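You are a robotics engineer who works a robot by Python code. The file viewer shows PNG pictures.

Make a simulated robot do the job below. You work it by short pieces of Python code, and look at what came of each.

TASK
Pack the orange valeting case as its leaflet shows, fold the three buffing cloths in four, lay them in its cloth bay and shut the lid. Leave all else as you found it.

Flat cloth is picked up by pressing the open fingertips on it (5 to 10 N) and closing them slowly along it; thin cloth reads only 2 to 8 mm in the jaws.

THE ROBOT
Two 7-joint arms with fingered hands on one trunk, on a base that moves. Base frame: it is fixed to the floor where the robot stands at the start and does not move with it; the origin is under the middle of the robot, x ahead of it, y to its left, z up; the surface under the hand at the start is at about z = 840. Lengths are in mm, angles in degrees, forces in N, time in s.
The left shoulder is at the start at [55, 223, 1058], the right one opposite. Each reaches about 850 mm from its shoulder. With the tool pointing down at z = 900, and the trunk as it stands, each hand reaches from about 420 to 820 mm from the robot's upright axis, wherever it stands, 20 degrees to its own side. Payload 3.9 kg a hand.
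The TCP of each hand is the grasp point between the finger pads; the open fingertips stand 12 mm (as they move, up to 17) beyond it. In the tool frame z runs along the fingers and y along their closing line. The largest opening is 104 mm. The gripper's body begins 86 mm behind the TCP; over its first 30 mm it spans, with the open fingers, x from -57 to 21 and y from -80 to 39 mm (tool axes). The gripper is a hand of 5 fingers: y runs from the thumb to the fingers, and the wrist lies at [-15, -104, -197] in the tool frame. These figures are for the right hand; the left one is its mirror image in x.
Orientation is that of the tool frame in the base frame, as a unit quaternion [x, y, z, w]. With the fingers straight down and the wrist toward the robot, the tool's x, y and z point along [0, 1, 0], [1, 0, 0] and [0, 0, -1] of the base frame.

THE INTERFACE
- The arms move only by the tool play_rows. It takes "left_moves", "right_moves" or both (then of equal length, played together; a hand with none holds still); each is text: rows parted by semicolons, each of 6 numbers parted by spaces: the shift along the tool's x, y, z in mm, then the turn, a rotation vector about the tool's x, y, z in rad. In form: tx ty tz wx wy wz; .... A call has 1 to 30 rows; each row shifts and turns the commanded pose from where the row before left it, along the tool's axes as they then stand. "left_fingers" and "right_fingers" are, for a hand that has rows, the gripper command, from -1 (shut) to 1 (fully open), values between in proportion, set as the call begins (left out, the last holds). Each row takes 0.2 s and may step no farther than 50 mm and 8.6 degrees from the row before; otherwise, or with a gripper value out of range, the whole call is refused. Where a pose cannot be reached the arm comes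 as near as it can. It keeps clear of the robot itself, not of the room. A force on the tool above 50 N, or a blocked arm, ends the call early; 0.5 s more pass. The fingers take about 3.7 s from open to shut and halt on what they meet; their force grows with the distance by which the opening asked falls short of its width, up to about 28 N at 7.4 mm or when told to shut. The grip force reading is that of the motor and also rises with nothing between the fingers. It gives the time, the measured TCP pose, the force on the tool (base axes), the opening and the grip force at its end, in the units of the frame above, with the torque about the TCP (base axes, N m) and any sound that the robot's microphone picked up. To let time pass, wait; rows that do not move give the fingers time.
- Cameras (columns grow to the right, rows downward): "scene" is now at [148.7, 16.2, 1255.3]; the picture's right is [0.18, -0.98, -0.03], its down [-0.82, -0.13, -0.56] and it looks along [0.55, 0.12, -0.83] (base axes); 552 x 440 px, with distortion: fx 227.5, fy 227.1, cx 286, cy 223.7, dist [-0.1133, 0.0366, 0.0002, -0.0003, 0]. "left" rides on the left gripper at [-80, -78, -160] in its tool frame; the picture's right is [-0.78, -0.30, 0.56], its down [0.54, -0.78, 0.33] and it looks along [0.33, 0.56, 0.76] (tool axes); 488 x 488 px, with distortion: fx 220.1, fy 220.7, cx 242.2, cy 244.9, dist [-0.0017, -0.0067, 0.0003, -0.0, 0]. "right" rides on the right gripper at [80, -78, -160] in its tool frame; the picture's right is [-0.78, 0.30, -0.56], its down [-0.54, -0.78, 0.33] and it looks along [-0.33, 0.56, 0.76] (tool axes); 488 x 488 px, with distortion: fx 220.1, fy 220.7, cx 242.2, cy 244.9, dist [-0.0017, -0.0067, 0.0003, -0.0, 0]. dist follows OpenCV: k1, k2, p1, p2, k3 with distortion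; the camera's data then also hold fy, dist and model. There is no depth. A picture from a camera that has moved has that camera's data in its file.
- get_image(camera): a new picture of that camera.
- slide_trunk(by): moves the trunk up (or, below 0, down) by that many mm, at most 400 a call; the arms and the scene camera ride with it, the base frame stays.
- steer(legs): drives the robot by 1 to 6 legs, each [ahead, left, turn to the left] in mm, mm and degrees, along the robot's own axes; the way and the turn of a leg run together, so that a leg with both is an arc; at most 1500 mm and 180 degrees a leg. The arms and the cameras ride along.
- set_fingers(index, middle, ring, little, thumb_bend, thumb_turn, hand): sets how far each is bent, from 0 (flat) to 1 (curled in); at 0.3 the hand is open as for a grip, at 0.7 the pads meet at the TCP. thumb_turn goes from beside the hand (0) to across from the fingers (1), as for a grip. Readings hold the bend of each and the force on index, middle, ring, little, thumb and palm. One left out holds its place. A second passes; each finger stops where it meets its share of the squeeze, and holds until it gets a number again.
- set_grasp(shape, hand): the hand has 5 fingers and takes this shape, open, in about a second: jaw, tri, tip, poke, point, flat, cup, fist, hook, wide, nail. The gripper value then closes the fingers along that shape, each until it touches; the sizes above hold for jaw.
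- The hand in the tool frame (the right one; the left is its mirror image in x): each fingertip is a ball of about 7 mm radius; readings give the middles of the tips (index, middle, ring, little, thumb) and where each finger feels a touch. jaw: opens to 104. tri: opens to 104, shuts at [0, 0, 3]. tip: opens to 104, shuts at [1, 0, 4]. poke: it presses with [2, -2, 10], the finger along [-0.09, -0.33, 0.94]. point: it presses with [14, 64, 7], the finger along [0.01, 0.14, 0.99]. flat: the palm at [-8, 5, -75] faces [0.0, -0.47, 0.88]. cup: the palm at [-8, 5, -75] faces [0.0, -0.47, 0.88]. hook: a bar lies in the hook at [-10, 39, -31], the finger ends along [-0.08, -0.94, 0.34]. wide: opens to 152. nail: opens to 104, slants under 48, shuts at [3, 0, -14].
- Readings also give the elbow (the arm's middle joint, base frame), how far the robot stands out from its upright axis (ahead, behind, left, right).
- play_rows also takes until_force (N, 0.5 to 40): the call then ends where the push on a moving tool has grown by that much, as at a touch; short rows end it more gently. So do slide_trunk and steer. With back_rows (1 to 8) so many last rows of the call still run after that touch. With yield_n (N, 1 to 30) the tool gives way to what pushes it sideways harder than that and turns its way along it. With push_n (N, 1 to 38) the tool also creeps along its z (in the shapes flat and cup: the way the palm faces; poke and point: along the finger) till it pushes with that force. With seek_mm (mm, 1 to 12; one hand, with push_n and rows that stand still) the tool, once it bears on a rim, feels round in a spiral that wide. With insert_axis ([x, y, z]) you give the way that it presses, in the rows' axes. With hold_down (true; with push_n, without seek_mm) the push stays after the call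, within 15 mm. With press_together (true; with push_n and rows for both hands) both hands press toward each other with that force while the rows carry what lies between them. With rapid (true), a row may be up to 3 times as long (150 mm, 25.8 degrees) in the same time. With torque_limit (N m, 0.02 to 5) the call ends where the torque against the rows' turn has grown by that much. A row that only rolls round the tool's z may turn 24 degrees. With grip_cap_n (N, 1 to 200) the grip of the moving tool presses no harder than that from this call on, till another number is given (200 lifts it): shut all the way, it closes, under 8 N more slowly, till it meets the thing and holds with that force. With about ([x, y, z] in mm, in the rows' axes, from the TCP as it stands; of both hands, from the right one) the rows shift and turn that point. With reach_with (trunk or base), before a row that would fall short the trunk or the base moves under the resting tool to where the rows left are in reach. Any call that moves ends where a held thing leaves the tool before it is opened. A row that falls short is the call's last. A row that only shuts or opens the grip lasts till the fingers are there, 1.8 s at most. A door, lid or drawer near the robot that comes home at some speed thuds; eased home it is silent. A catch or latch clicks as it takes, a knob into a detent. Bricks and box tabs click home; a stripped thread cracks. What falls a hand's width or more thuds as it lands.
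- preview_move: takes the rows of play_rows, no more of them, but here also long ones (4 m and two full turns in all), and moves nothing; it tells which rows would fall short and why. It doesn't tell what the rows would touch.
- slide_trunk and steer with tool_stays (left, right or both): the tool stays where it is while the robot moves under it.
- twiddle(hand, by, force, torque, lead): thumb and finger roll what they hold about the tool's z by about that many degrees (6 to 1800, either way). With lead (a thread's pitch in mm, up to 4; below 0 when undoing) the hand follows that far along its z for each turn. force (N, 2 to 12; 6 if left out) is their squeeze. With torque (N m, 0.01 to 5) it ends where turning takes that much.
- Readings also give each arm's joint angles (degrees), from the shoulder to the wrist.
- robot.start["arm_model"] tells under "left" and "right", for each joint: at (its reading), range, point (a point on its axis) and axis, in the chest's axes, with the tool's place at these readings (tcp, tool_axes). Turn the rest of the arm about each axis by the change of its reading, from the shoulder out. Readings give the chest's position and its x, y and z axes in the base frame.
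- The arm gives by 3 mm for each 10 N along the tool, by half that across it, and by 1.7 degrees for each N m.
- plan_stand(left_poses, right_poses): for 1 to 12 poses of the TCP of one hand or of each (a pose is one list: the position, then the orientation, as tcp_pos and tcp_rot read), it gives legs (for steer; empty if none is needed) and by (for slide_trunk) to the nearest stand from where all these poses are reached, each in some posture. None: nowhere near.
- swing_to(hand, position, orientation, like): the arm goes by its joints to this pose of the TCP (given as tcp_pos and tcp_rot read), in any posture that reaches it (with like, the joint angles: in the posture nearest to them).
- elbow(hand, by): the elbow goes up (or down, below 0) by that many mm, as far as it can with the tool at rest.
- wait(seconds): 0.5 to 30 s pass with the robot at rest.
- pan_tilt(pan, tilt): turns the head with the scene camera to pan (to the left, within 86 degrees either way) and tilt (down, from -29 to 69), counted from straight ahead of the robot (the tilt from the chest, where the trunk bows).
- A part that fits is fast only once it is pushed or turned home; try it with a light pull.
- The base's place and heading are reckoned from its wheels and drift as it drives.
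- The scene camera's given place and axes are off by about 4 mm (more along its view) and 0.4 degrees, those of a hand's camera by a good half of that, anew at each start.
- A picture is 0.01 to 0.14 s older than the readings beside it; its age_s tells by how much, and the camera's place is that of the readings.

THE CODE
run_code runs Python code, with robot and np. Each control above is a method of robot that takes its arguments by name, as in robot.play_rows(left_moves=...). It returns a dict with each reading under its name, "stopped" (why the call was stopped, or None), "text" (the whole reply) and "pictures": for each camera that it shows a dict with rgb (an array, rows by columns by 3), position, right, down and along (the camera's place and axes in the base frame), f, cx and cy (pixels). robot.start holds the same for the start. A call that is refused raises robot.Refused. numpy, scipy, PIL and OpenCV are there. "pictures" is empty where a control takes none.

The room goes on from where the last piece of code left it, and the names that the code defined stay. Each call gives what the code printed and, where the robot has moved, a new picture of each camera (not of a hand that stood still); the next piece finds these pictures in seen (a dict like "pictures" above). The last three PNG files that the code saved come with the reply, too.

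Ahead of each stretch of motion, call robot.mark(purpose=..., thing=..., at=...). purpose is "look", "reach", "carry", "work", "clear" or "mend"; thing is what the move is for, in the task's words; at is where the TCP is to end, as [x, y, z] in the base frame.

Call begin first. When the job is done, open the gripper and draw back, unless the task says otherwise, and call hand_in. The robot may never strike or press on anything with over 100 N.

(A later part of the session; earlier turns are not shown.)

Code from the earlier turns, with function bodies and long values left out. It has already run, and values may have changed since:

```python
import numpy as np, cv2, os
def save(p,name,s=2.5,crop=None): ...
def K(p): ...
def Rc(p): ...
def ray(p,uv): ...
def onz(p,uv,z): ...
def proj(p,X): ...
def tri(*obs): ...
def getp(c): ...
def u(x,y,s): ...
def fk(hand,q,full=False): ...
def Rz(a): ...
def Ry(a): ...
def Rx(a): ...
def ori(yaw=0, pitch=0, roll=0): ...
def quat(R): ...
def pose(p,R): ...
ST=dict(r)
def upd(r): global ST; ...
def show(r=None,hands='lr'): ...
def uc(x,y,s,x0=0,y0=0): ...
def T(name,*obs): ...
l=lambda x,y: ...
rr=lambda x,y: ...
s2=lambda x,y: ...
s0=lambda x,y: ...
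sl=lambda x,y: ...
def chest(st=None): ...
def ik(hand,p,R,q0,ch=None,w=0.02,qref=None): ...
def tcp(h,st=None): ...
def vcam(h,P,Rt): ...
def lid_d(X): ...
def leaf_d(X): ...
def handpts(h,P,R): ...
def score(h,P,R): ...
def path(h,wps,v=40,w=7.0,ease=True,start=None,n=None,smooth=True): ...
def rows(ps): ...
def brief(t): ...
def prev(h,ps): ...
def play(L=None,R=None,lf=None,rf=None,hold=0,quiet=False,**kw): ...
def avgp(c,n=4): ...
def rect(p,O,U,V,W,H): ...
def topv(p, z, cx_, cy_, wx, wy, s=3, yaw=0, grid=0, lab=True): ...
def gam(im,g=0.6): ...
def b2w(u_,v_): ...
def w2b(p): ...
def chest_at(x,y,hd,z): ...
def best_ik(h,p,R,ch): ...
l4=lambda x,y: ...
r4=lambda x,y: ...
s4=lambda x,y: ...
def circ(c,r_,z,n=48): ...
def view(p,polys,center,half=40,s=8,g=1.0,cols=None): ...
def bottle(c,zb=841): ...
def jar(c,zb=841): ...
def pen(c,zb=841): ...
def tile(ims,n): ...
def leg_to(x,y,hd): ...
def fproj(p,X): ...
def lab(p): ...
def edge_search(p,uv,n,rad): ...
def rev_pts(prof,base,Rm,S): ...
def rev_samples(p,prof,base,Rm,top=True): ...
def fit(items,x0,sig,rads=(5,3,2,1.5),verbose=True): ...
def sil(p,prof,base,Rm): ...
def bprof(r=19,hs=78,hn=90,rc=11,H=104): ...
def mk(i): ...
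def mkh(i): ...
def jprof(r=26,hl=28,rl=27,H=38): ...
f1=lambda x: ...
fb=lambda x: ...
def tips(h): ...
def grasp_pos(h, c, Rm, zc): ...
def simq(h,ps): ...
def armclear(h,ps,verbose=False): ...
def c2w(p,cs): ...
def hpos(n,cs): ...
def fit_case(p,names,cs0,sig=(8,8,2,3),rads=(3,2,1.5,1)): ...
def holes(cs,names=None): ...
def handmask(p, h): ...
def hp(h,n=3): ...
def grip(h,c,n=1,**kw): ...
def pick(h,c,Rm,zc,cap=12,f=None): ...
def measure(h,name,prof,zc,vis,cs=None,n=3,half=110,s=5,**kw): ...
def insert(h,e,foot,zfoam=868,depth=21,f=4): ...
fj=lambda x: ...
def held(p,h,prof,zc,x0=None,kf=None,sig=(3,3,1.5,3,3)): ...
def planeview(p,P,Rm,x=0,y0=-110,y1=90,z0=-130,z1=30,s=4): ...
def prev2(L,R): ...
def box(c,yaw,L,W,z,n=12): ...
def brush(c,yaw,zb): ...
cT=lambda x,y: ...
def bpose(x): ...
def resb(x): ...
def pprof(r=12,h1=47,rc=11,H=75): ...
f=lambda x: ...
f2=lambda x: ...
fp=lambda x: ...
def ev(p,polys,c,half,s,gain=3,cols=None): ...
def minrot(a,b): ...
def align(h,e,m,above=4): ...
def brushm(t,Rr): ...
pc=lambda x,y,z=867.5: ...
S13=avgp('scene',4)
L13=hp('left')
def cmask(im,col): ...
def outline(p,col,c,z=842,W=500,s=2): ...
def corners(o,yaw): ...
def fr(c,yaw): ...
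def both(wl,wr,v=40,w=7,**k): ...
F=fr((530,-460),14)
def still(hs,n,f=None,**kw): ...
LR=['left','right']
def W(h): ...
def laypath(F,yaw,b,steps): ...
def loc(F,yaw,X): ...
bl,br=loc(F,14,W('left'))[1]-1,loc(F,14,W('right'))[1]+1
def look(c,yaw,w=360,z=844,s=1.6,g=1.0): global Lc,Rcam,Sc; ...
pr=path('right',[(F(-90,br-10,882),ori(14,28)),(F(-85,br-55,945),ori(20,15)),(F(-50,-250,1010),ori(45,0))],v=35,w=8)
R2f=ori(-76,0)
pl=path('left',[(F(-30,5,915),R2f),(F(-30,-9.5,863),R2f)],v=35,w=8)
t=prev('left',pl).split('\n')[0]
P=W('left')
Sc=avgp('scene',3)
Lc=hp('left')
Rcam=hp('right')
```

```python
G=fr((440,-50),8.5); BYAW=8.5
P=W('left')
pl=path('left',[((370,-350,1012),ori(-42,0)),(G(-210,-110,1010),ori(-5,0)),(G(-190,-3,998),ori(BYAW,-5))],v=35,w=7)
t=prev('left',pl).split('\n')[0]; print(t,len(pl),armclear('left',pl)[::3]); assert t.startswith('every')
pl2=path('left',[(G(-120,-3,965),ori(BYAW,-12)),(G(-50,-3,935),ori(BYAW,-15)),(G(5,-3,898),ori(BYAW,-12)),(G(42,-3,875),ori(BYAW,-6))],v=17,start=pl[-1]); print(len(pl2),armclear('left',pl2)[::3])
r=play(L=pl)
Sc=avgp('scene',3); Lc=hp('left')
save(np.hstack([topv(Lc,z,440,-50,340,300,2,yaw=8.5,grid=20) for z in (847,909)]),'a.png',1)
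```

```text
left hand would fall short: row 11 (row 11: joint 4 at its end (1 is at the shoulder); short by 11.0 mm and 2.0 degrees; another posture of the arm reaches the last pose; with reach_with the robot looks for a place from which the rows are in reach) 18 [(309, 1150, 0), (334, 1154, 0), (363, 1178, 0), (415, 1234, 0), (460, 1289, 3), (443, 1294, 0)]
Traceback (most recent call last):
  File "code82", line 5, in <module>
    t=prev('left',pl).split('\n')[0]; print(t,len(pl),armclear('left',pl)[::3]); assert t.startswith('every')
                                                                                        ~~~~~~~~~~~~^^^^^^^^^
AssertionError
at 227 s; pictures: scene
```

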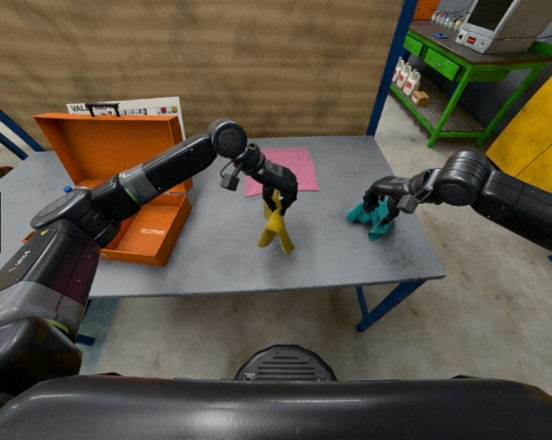

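```python
pl=path('left',[((365,-335,1012),ori(-68,0)),(G(-205,-115,1008),ori(-42,0)),(G(-205,-25,1003),ori(-12,-3)),(G(-185,-3,996),ori(BYAW,-5))],v=35,w=7)
t=prev('left',pl).split('\n')[0]; print(t,len(pl),armclear('left',pl)[::3]); assert t.startswith('every')
r=play(L=pl)
Sc=avgp('scene',3); Lc=hp('left')
save(np.hstack([topv(Lc,z,440,-50,340,300,2,yaw=8.5,grid=20) for z in (847,909)]),'a.png',1)
pl2=path('left',[(G(-120,-3,965),ori(BYAW,-12)),(G(-50,-3,935),ori(BYAW,-15)),(G(5,-3,898),ori(BYAW,-12)),(G(42,-3,875),ori(BYAW,-6))],v=17); print(len(pl2),prev('left',pl2),armclear('left',pl2)[::3])
```

```text
every row is in reach 22 [(309, 1150, 0), (311, 1153, 0), (327, 1171, 0), (367, 1219, 0), (423, 1280, 0), (439, 1302, 0), (439, 1316, 0), (424, 1310, 0)]
stopped None clock 232.6 base [62.2, -598.7, 13.7] chest [38.5, -605.3, 1237.0] trunk [-351.0, 40.0]
left [255.5, -80.0, 996.3] [0.651, 0.757, -0.034, -0.03] F [-1.0, 0.3, -0.6] gap 0.0 grip 19.7 ff [0.0, 0.1, 0.0, 0.1, 0.0, 0.0] q [41.0, 111.8, -60.8, 123.2, 85.5, -35.2, 15.8] el [-109.0, -93.0, 1324.0]
  > left joints allow a turn about the tool's z of: [190.0, -90.0]
19 every row is in reach
left fingertips at the last pose, as now bent (base frame): [[484.0, -54.0, 871.0], [483.0, -33.0, 869.0], [480.0, -19.0, 873.0], [478.0, -5.0, 888.0], [464.0, -42.0, 873.0]] [(426, 1322, 0), (378, 1278, 0), (322, 1223, 0), (269, 1182, 0), (225, 1155, 0), (189, 1134, 0), (170, 1122, 0)]
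at 233 s; pictures: scene, left, a.png
```

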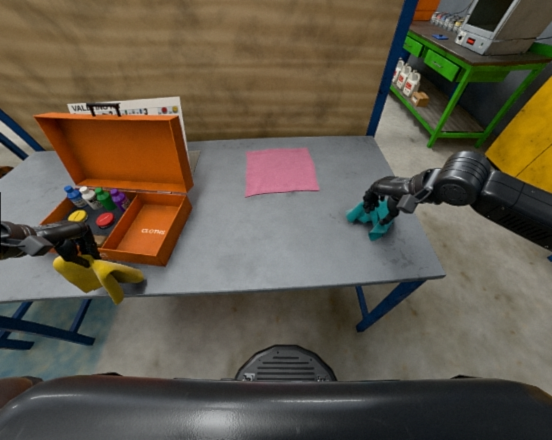

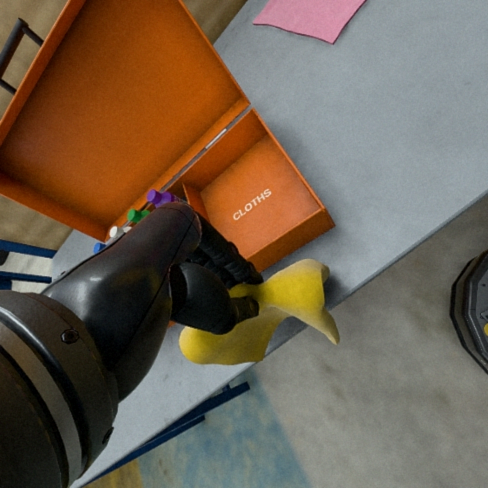

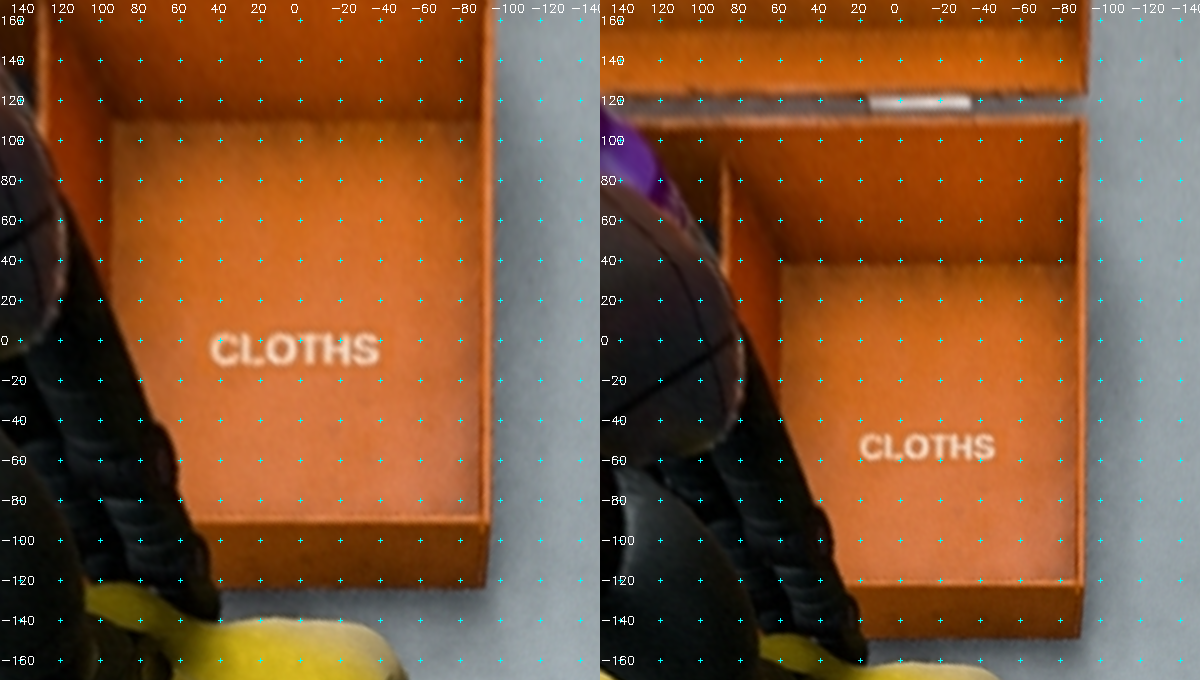

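```python
pl2=path('left',[(G(-122,0,965),ori(BYAW,-12)),(G(-52,0,935),ori(BYAW,-15)),(G(3,0,898),ori(BYAW,-12)),(G(41,0,875),ori(BYAW,-6))],v=17)
robot.mark(purpose='carry',thing='yellow buffing cloth',at=G(41,0,875).round().tolist())
r=play(L=pl2)
Sc=avgp('scene',3); Lc=hp('left')
save(np.hstack([topv(p,855,440,-50,340,300,2,yaw=8.5,grid=20) for p in (Sc,Lc)]),'a.png',1)
```

```text
stopped None clock 238.1 base [62.2, -598.7, 13.7] chest [40.1, -605.3, 1236.4] trunk [-351.0, 40.0]
left [480.5, -43.6, 875.3] [0.651, 0.757, -0.039, -0.035] F [-1.2, 0.3, 0.7] gap 0.0 grip 20.2 ff [0.0, 0.1, 0.1, 0.1, 0.1, 0.1] q [47.0, 58.9, -51.6, 75.2, 66.7, -53.4, 5.9] el [97.0, -81.0, 1120.0]
  > left joints allow a turn about the tool's z of: [60.0, -130.0]
at 238 s; pictures: scene, left, a.png
```

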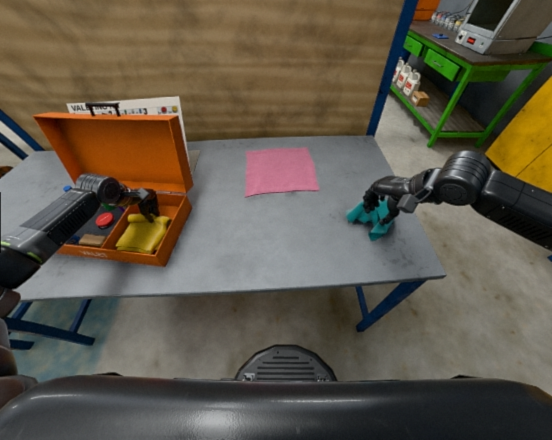

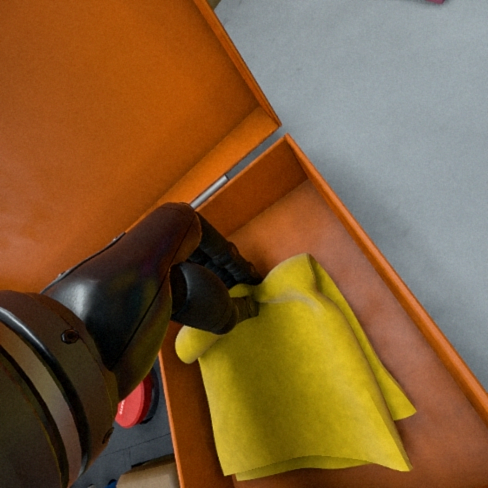

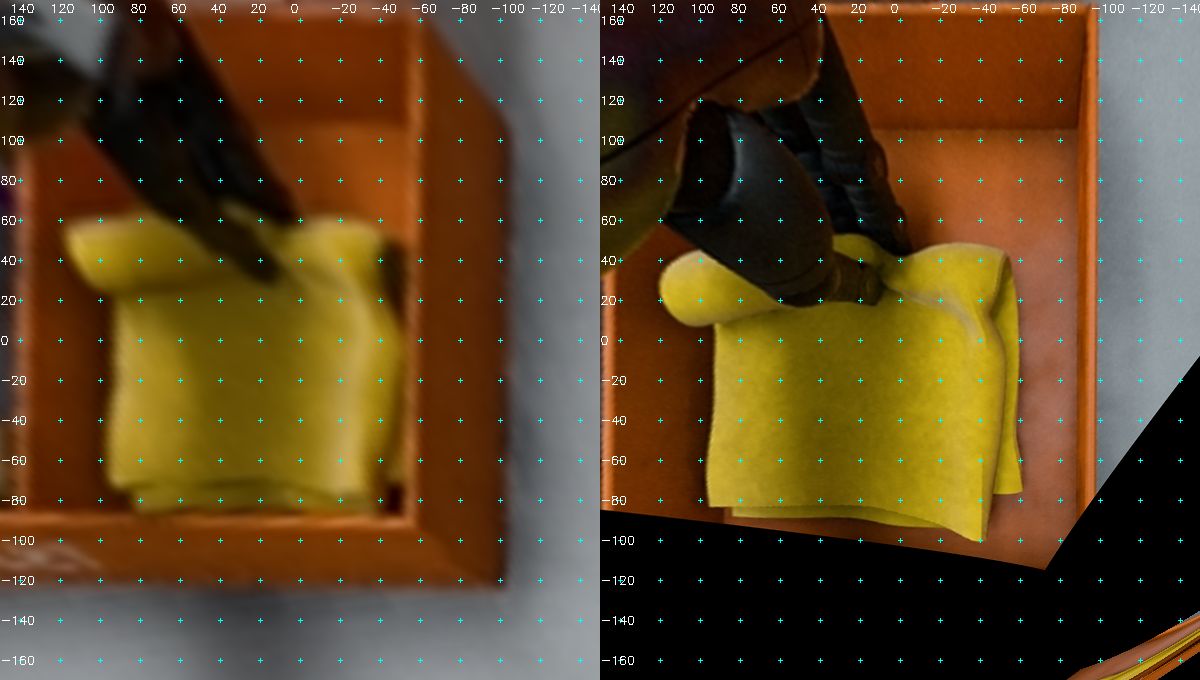

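```python
robot.mark(purpose='clear',thing='yellow buffing cloth',at=G(10,-60,1000).round().tolist())
r=still(['left'],1,f=-0.4)
pl=path('left',[(G(44,0,920),ori(BYAW,-5)),(G(15,-25,1000),ori(BYAW,0))],v=30)
r=play(L=pl)
Sc=avgp('scene',3); Lc=hp('left')
save(np.hstack([topv(p,860,440,-50,340,300,2,yaw=8.5,grid=20) for p in (Sc,Lc)]),'a.png',1)
save(np.hstack([view(Sc,[],G(-10,0,860),40,8),view(Lc,[],G(-10,0,860),80,4)]),'b.png',1)
```

```text
left [480.9, -43.8, 875.0] gap 32.5 grip 0.0 ff [0.0, 0.0, 0.0, 0.1, 0.0, 0.0] F [-1.1, 0.4, 0.0] tips [-5.9, 23.3, 3.5] [11.0, 24.0, 3.2] [-0.4, -24.4, 2.3]
t 239.2  []
stopped None clock 241.0 base [62.2, -598.7, 13.7] chest [39.7, -605.2, 1236.4] trunk [-351.0, 40.0]
left [457.5, -72.2, 1000.5] [0.652, 0.758, 0.0, 0.002] F [-0.8, 0.6, 0.1] gap 31.8 grip 0.1 ff [0.0, 0.0, 0.1, 0.1, 0.1, 0.0] q [49.6, 70.9, -45.5, 96.6, 68.1, -60.6, 17.0] el [50.0, -60.0, 1168.0]
  > left joints allow a turn about the tool's z of: [110.0, -180.0]
at 241 s; pictures: scene, left, a.png, b.png
```

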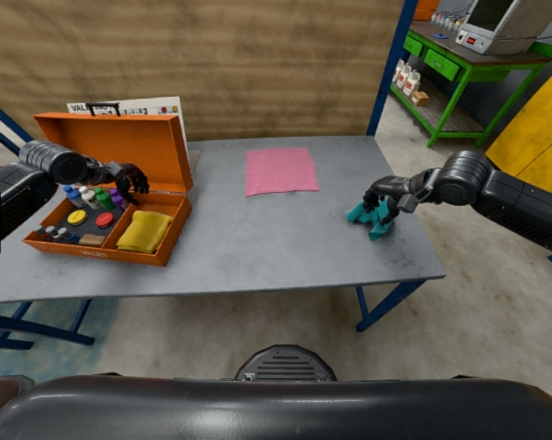

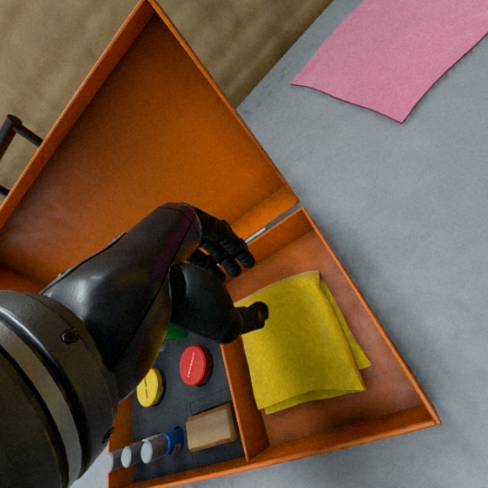

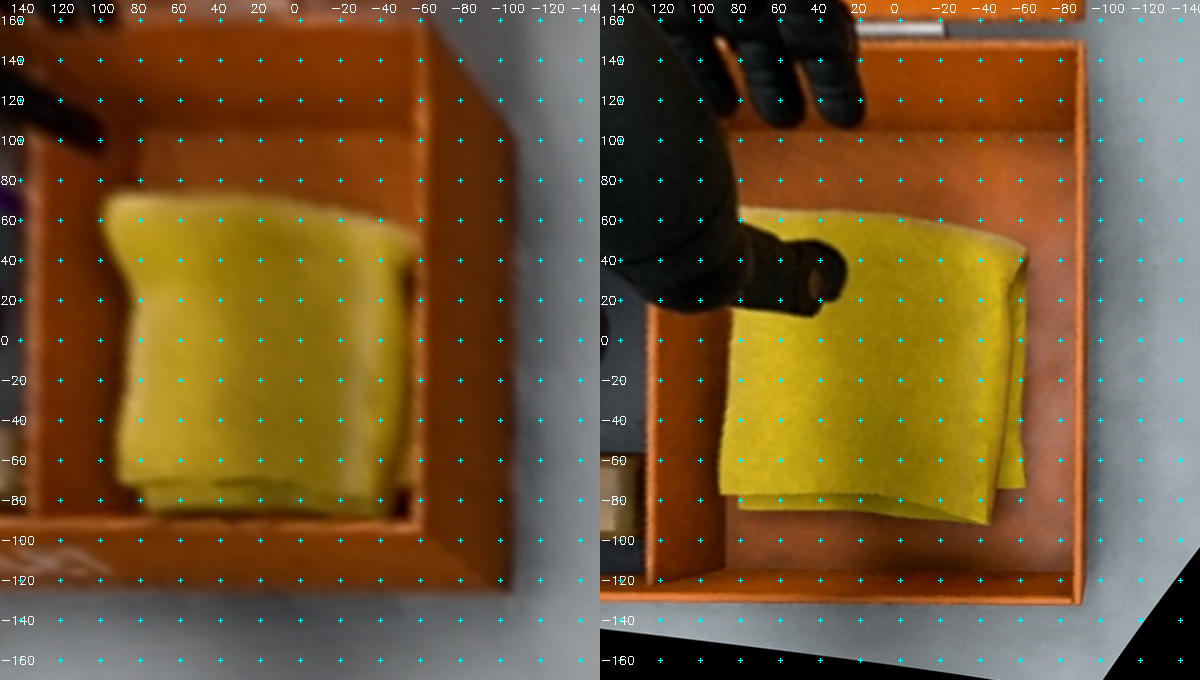

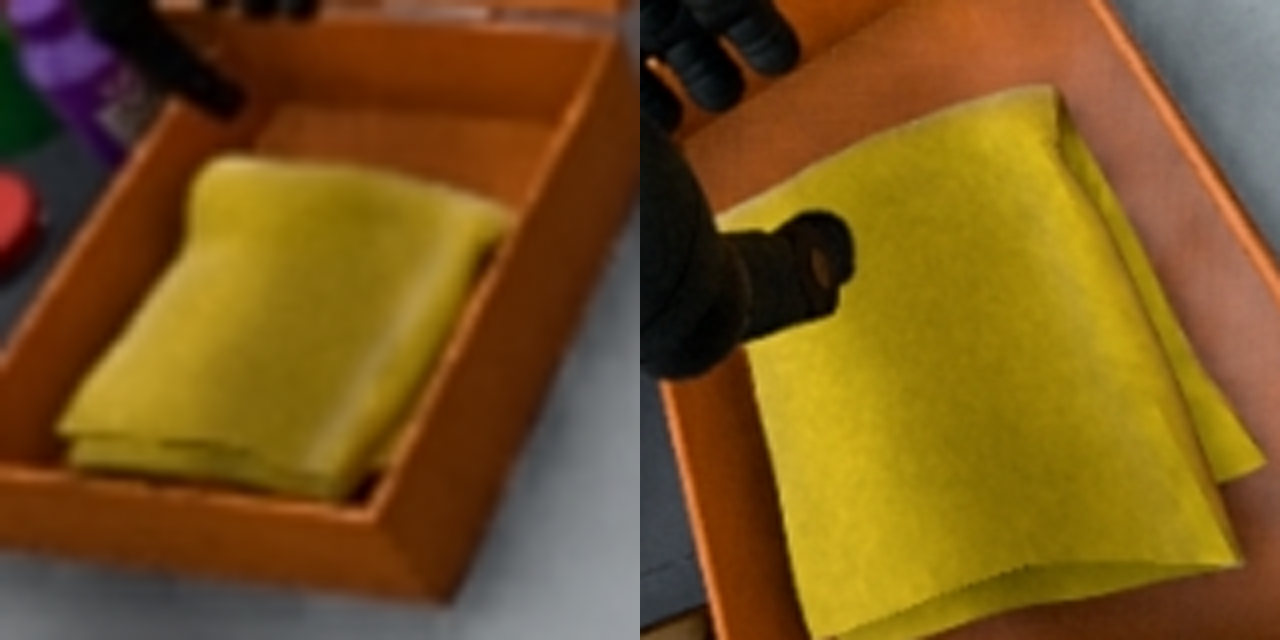

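```python
YEL1=(Sc,Lc)
o=outline(Sc,'pink',(850,-370)); cn=corners(o,21.8); print(cn)
pc_=np.mean(list(cn.values()),axis=0); PY=21.8; print(pc_,w2b(pc_))
x,y=b2w(15,-622); hd=20.5
def ride(P,R,new,old=None):
    # where a pose given for the new stand lies while the robot is still at the old stand
    x0,y0,h0=old or ST['robot x, y, heading']; Rr=Rz(h0-new[2])
    return Rr@(np.array(P)-[new[0],new[1],0])+[x0,y0,0],Rr@R
F=fr(pc_,PY)
wl=ride(F(-25,130,965),ori(PY),(x,y,hd)); wr=ride(F(-25,-130,965),ori(PY),(x,y,hd)); print(wl[0],wr[0])
pl,pr=both([((480,-220,1005),ori(8)),wl],[wr],v=45)
t=prev2(pl,pr); print(t,[round(lid_d(handpts('left',*p)).min()) for p in pl]); assert t.startswith('every')
robot.mark(purpose='reach',thing='pink buffing cloth',at=F(0,120,860).round().tolist())
r=play(L=pl,R=pr,lf=0.0,rf=0.0)
r=upd(robot.steer(legs=[leg_to(x,y,hd)])); show(r)
look(pc_,PY,z=842)
```

```text
{'FL': array([ 933.2, -199.8]), 'FR': array([1028.2, -457.8]), 'NR': array([ 764.8, -552.2]), 'NL': array([ 664.8, -297.8])}
[ 847.75 -376.9 ] [ 684.3492537  -626.41820811]
[ 660.74339245 -348.19100407  965.        ] [ 728.03634418 -599.33171891  965.        ]
every row is in reach [71, 74, 79, 81, 84, 91, 103, 119, 140, 160, 172, 177]
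stopped None clock 243.8 base [62.2, -598.7, 13.7] chest [42.2, -605.5, 1237.4] trunk [-351.0, 40.0]
left [660.4, -349.0, 964.6] [0.609, 0.793, -0.001, -0.002] F [-1.2, 0.5, -0.4] gap 51.9 grip 0.2 ff [0.0, 0.0, 0.0, 0.0, 0.0, 0.0] q [65.8, 18.4, -60.4, 71.7, 34.4, -75.1, 46.3] el [287.0, -226.0, 1115.0]
right [729.0, -600.5, 963.8] [0.609, 0.793, -0.001, 0.001] F [-0.1, 0.1, 0.2] gap 51.3 grip 0.0 ff [0.1, 0.0, 0.1, 0.0, 0.0, 0.0] q [72.6, 28.3, -72.9, 72.6, 47.0, -65.6, 45.3] el [441.0, -879.0, 1153.0]
  > left joints allow a turn about the tool's z of: [80.0, -70.0]
  > right joints allow a turn about the tool's z of: [80.0, -70.0]
stopped None clock 245.9 base [215.8, -587.7, 20.5] chest [193.1, -592.4, 1237.4] trunk [-352.0, 40.0]
left [777.5, -266.3, 964.8] [0.561, 0.828, -0.002, -0.001] F [-0.9, 0.6, -0.4] gap 51.9 grip 0.0 ff [0.1, 0.0, 0.1, 0.1, 0.0, 0.1] q [65.8, 18.4, -60.4, 71.8, 34.3, -75.1, 46.4] el [393.0, -187.0, 1115.0]
right [874.0, -507.6, 964.1] [0.562, 0.827, -0.002, 0.0] F [-0.2, 0.1, 0.2] gap 51.3 grip 0.0 ff [0.0, 0.1, 0.0, 0.0, 0.0, 0.1] q [72.7, 28.3, -72.9, 72.6, 47.2, -65.7, 45.2] el [621.0, -818.0, 1153.0]
at 246 s; pictures: scene, right, left, a.png
```

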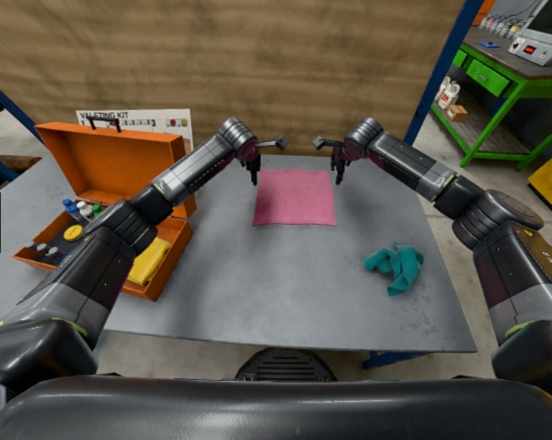

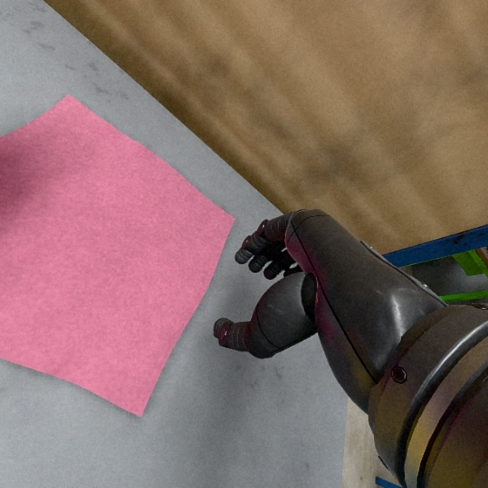

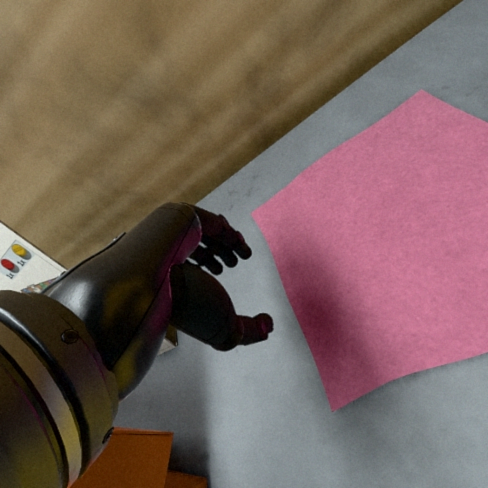

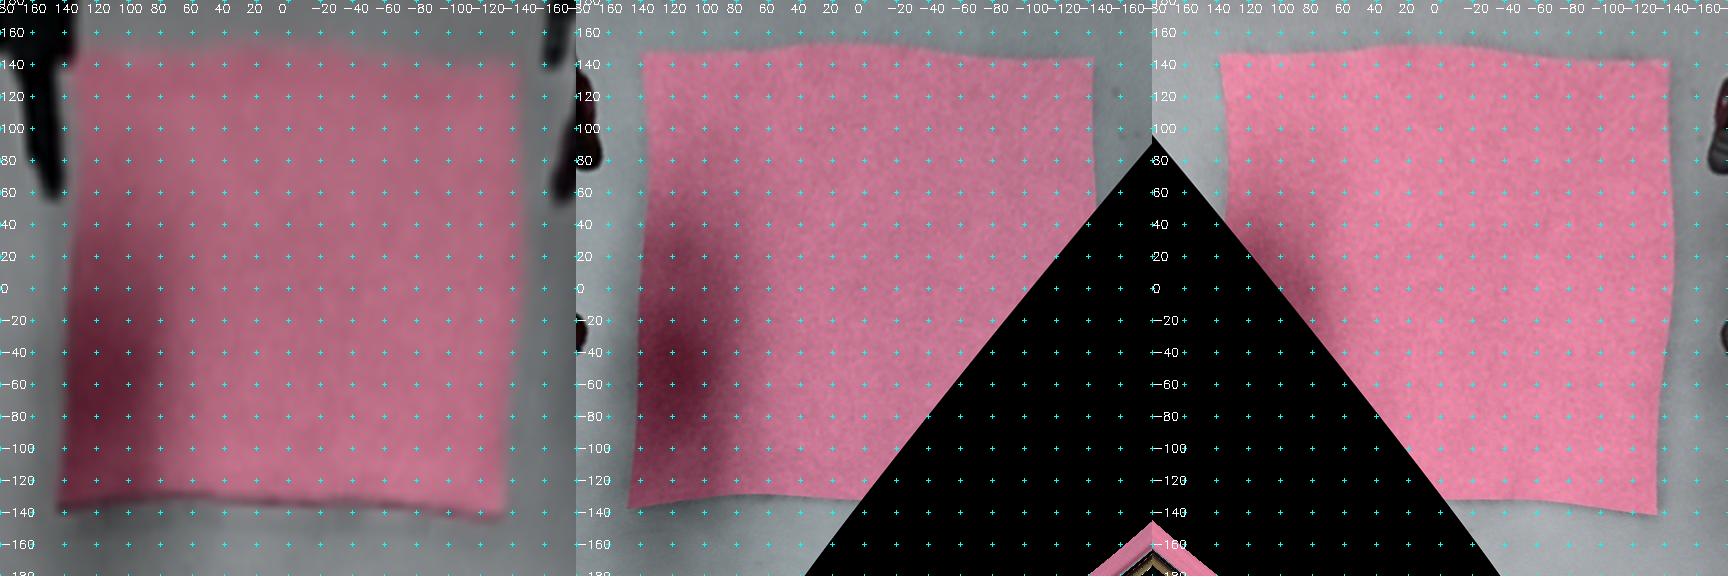

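```python
def pinch2(F,yaw,al,bl,ar,br,thing):
    Rc_=ori(yaw,0)
    pl,pr=both([(F(al,bl,860),Rc_)],[(F(ar,br,860),Rc_)],v=35)
    t=prev2(pl,pr); assert t.startswith('every'),t
    r=play(L=pl,R=pr,quiet=True); print((F(al,bl,860)-W('left')).round(1),(F(ar,br,860)-W('right')).round(1))
    robot.mark(purpose='work',thing=thing,at=F(al,bl,854).round().tolist())
    still(LR,6,push_n=7); still(LR,12,f=-1,push_n=7,grip_cap_n=20)
pinch2(F,21,6.5,118,2.5,-124,'pink buffing cloth')
look(pc_,PY,z=842)
```

```text
[-0.3  0.2  0.7] [-0.1 -0.3 -0.1]
left [810.9, -264.5, 853.9] gap 51.9 grip 0.0 ff [0.0, 0.0, 0.0, 0.1, 0.1, 0.0] F [-1.2, 1.3, 6.6] tips [-6.2, 32.6, 3.5] [10.9, 32.8, 4.3] [0.0, -33.8, 3.1]
right [896.7, -490.6, 853.8] gap 51.7 grip 0.0 ff [0.1, 0.0, 0.1, 0.0, 0.0, 0.0] F [-0.4, -0.7, 7.3] tips [5.6, 33.0, 3.7] [-11.1, 32.9, 5.0] [0.6, -34.2, 3.0]
t 249.2  []
left [811.5, -266.6, 854.7] gap 0.0 grip 20.2 ff [0.0, 0.0, 0.0, 0.0, 0.1, 0.1] F [-3.0, -0.3, 8.8] tips [-4.6, 4.5, 4.5] [11.9, 5.4, 3.5] [0.7, -12.4, 4.4]
right [896.2, -490.1, 854.9] gap 0.0 grip 20.1 ff [0.0, 0.0, 0.0, 0.1, 0.0, 0.0] F [-0.3, -0.3, 6.2] tips [6.1, 2.8, 4.4] [-9.9, 4.3, 4.8] [-0.9, -13.1, 3.5]
t 254.5  []
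at 254 s; pictures: scene, right, left, a.png
```

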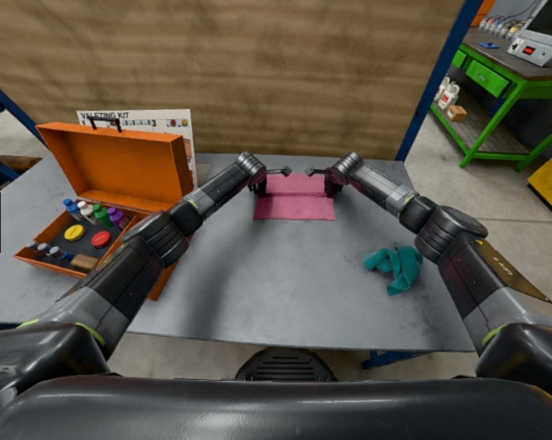

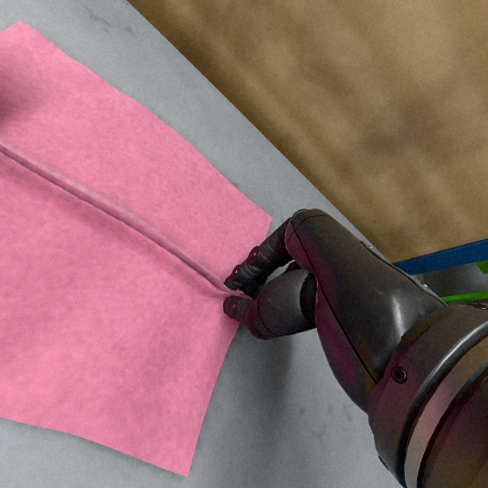

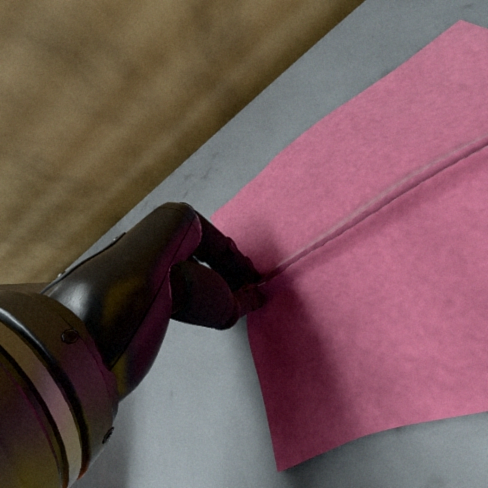

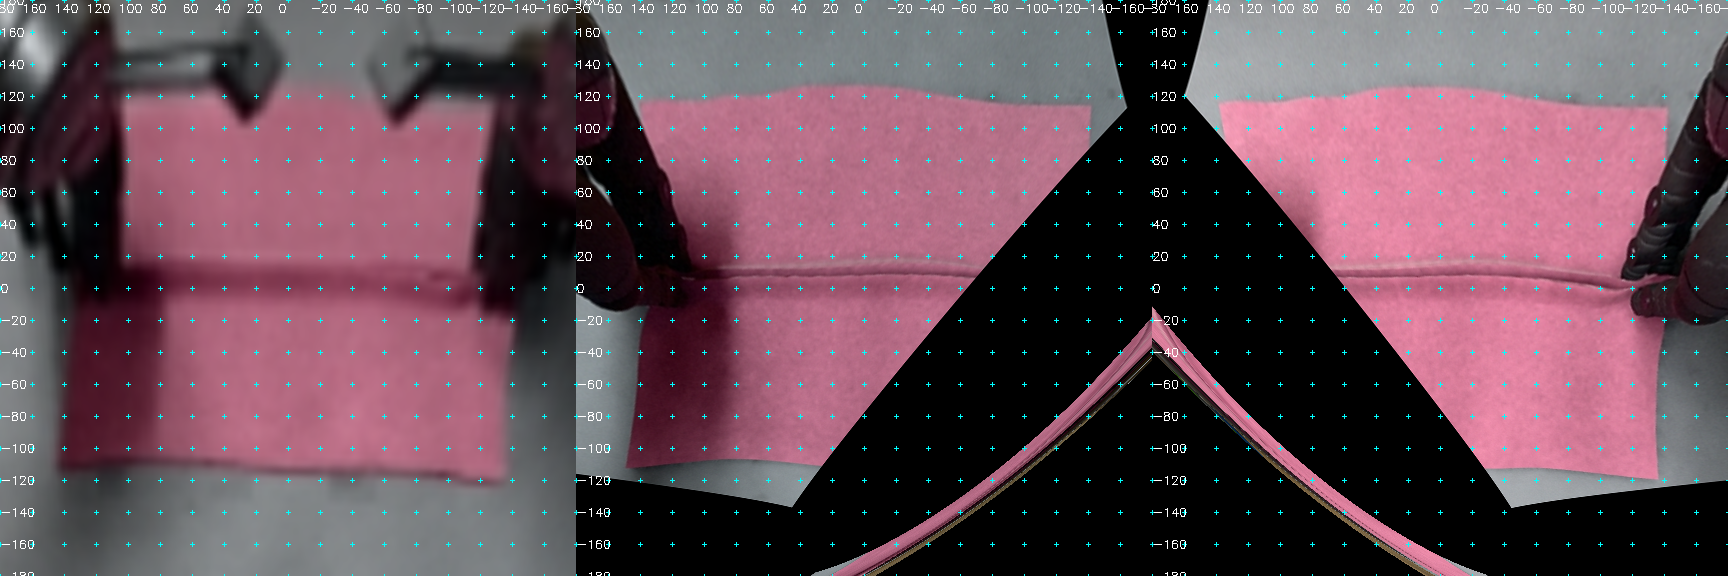

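```python
def lift_lay(F,yaw,hyaw,steps,thing,lift=140):
    pl,pr=both([(W('left')+[0,0,25],None),(W('left')+[0,0,lift],None)],[(W('right')+[0,0,25],None),(W('right')+[0,0,lift],None)],v=20)
    r=play(L=pl,R=pr,hold=1,quiet=True); print('F',r['left_force'],r['right_force'],r['stopped'])
    l_,r_=loc(F,yaw,W('left')),loc(F,yaw,W('right')); print(l_,r_)
    wl=[(F(l_[0]+a,l_[1],z),ori(hyaw,p)) for a,z,p in steps]; wr=[(F(r_[0]+a,r_[1],z),ori(hyaw,p)) for a,z,p in steps]
    pl,pr=both(wl,wr,v=17); t=prev2(pl,pr); assert t.startswith('every'),t
    robot.mark(purpose='work',thing=thing,at=wl[-1][0].round().tolist())
    return play(L=pl,R=pr)
r=lift_lay(F,PY,21,[(-18,984,8),(-50,958,18),(-100,915,25),(-145,879,28),(-180,866,28)],'pink buffing cloth')
c2=F(-120,0)[:2]; look(c2,PY)
```

```text
F [-0.5, -0.3, -0.4] [-0.4, 0.9, -0.1] None
[  7.06282558 117.15536264 990.2       ] [   3.61482767 -124.11867515  991.        ]
stopped None clock 261.2 base [215.7, -587.7, 20.5] chest [191.0, -593.3, 1237.5] trunk [-352.0, 40.0]
left [643.6, -332.5, 866.4] [0.553, 0.798, 0.198, 0.137] F [-0.7, -0.1, -0.1] gap 0.0 grip 20.1 ff [0.0, 0.1, 0.0, 0.0, 0.1, 0.0] q [34.0, 31.2, -70.0, 108.8, -20.9, -71.1, 79.0] el [251.0, -168.0, 1000.0]
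right [729.0, -557.4, 865.7] [0.552, 0.798, 0.199, 0.135] F [-0.2, 0.5, 0.3] gap 0.0 grip 20.2 ff [0.1, 0.0, 0.0, 0.0, 0.0, 0.1] q [39.2, 44.3, -76.1, 112.1, -17.7, -64.8, 87.4] el [530.0, -934.0, 1047.0]
  > left joints allow a turn about the tool's z of: [100.0, -100.0]
  > right joints allow a turn about the tool's z of: [120.0, -90.0]
at 261 s; pictures: scene, right, left, a.png
```

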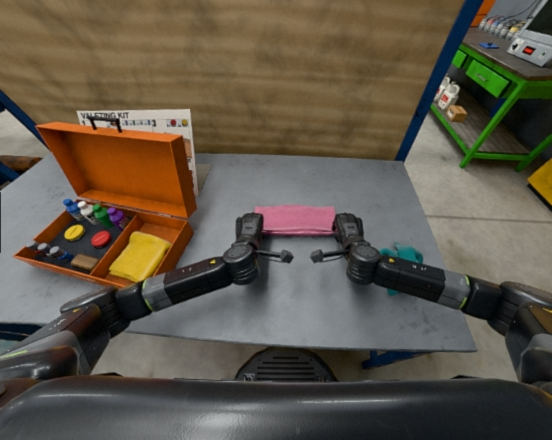

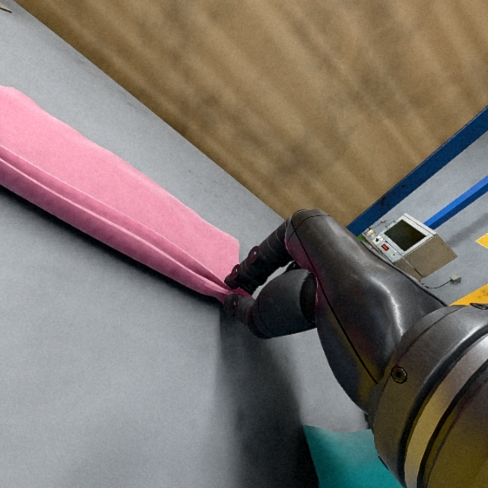

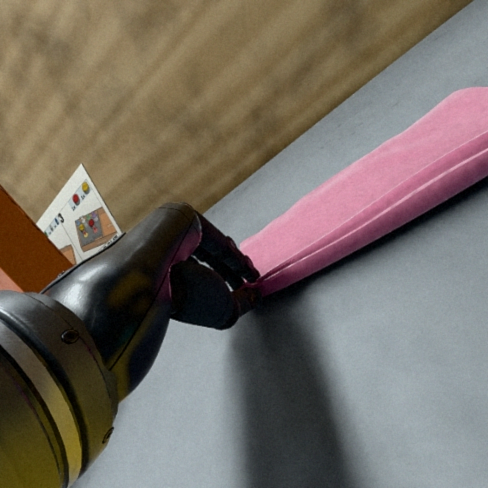

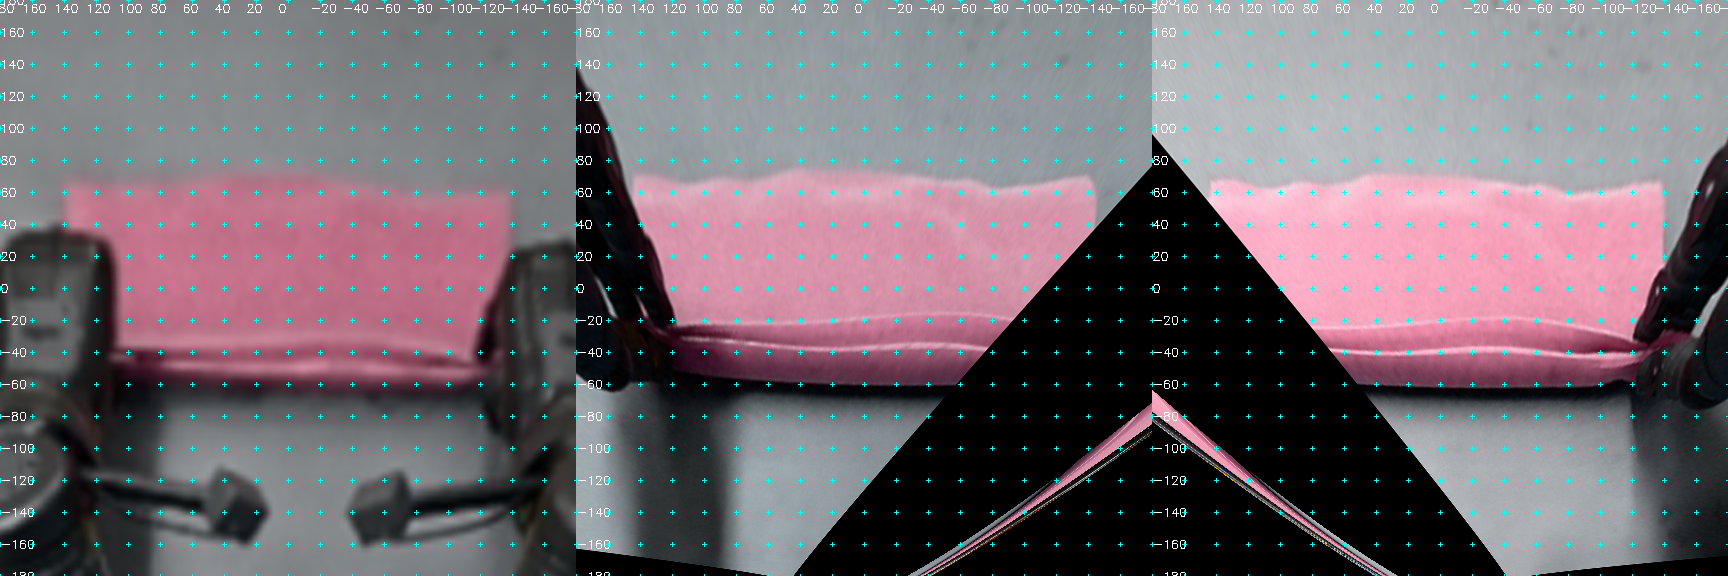

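```python
robot.mark(purpose='clear',thing='pink buffing cloth',at=F(-140,90,985).round().tolist())
r=still(LR,1,f=-0.4)
l_,r_=loc(F,PY,W('left')),loc(F,PY,W('right'))
pl=path('left',[(F(l_[0]-14,l_[1]+10,882),ori(21,28)),(F(l_[0]-5,l_[1]+30,945),ori(0,15)),(F(-125,70,975),ori(-50,0))],v=35,w=8)
pr=path('right',[(F(r_[0]-14,r_[1]-10,882),ori(21,28)),(F(r_[0]-5,r_[1]-50,955),ori(21,15)),((705,-835,1020),ori(20,0))],v=35,w=8)
t=prev2(pl,pr); print(t,len(pl),len(pr)); assert t.startswith('every')
r=play(L=pl,R=pr,lf=0.05)
look(c2,PY)
TE1=(Sc,Lc,hp('right',6))
save(view(TE1[2],[],(655,-755,860),85,8,g=0.7),'b.png',1)
```

```text
left [643.8, -331.5, 866.3] gap 32.0 grip 0.1 ff [0.0, 0.1, 0.0, 0.1, 0.0, 0.0] F [-1.2, 0.5, -0.2] tips [-5.7, 23.1, 3.8] [11.1, 22.8, 4.2] [-0.4, -24.5, 3.0]
right [729.1, -557.3, 865.7] gap 34.3 grip 0.0 ff [0.1, 0.0, 0.1, 0.1, 0.1, 0.0] F [-0.2, 0.0, 0.3] tips [5.4, 22.7, 3.7] [-11.3, 23.1, 3.4] [0.4, -23.9, 2.9]
t 262.3  []
every row is in reach 14 14
stopped None clock 265.5 base [215.7, -587.7, 20.5] chest [191.6, -594.3, 1237.1] trunk [-352.0, 40.0]
left [705.5, -358.1, 975.2] [0.939, 0.344, -0.001, 0.0] F [-1.0, 0.5, -0.1] gap 54.1 grip 0.0 ff [0.0, 0.2, 0.0, 0.0, 0.0, 0.1] q [72.9, 27.4, -73.3, 78.5, 88.4, -60.8, -25.5] el [372.0, -144.0, 1153.0]
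right [704.7, -835.1, 1020.8] [0.574, 0.819, 0.001, 0.0] F [-0.1, 0.2, 0.0] gap 33.2 grip 0.0 ff [0.0, 0.1, 0.1, 0.1, 0.0, 0.0] q [58.8, 98.0, -65.0, 126.6, 66.8, -51.5, 39.4] el [402.0, -1101.0, 1259.0]
  > left joints allow a turn about the tool's z of: [70.0, -190.0]
  > right joints allow a turn about the tool's z of: [130.0, -200.0]
at 265 s; pictures: scene, right, left, a.png, b.png
```

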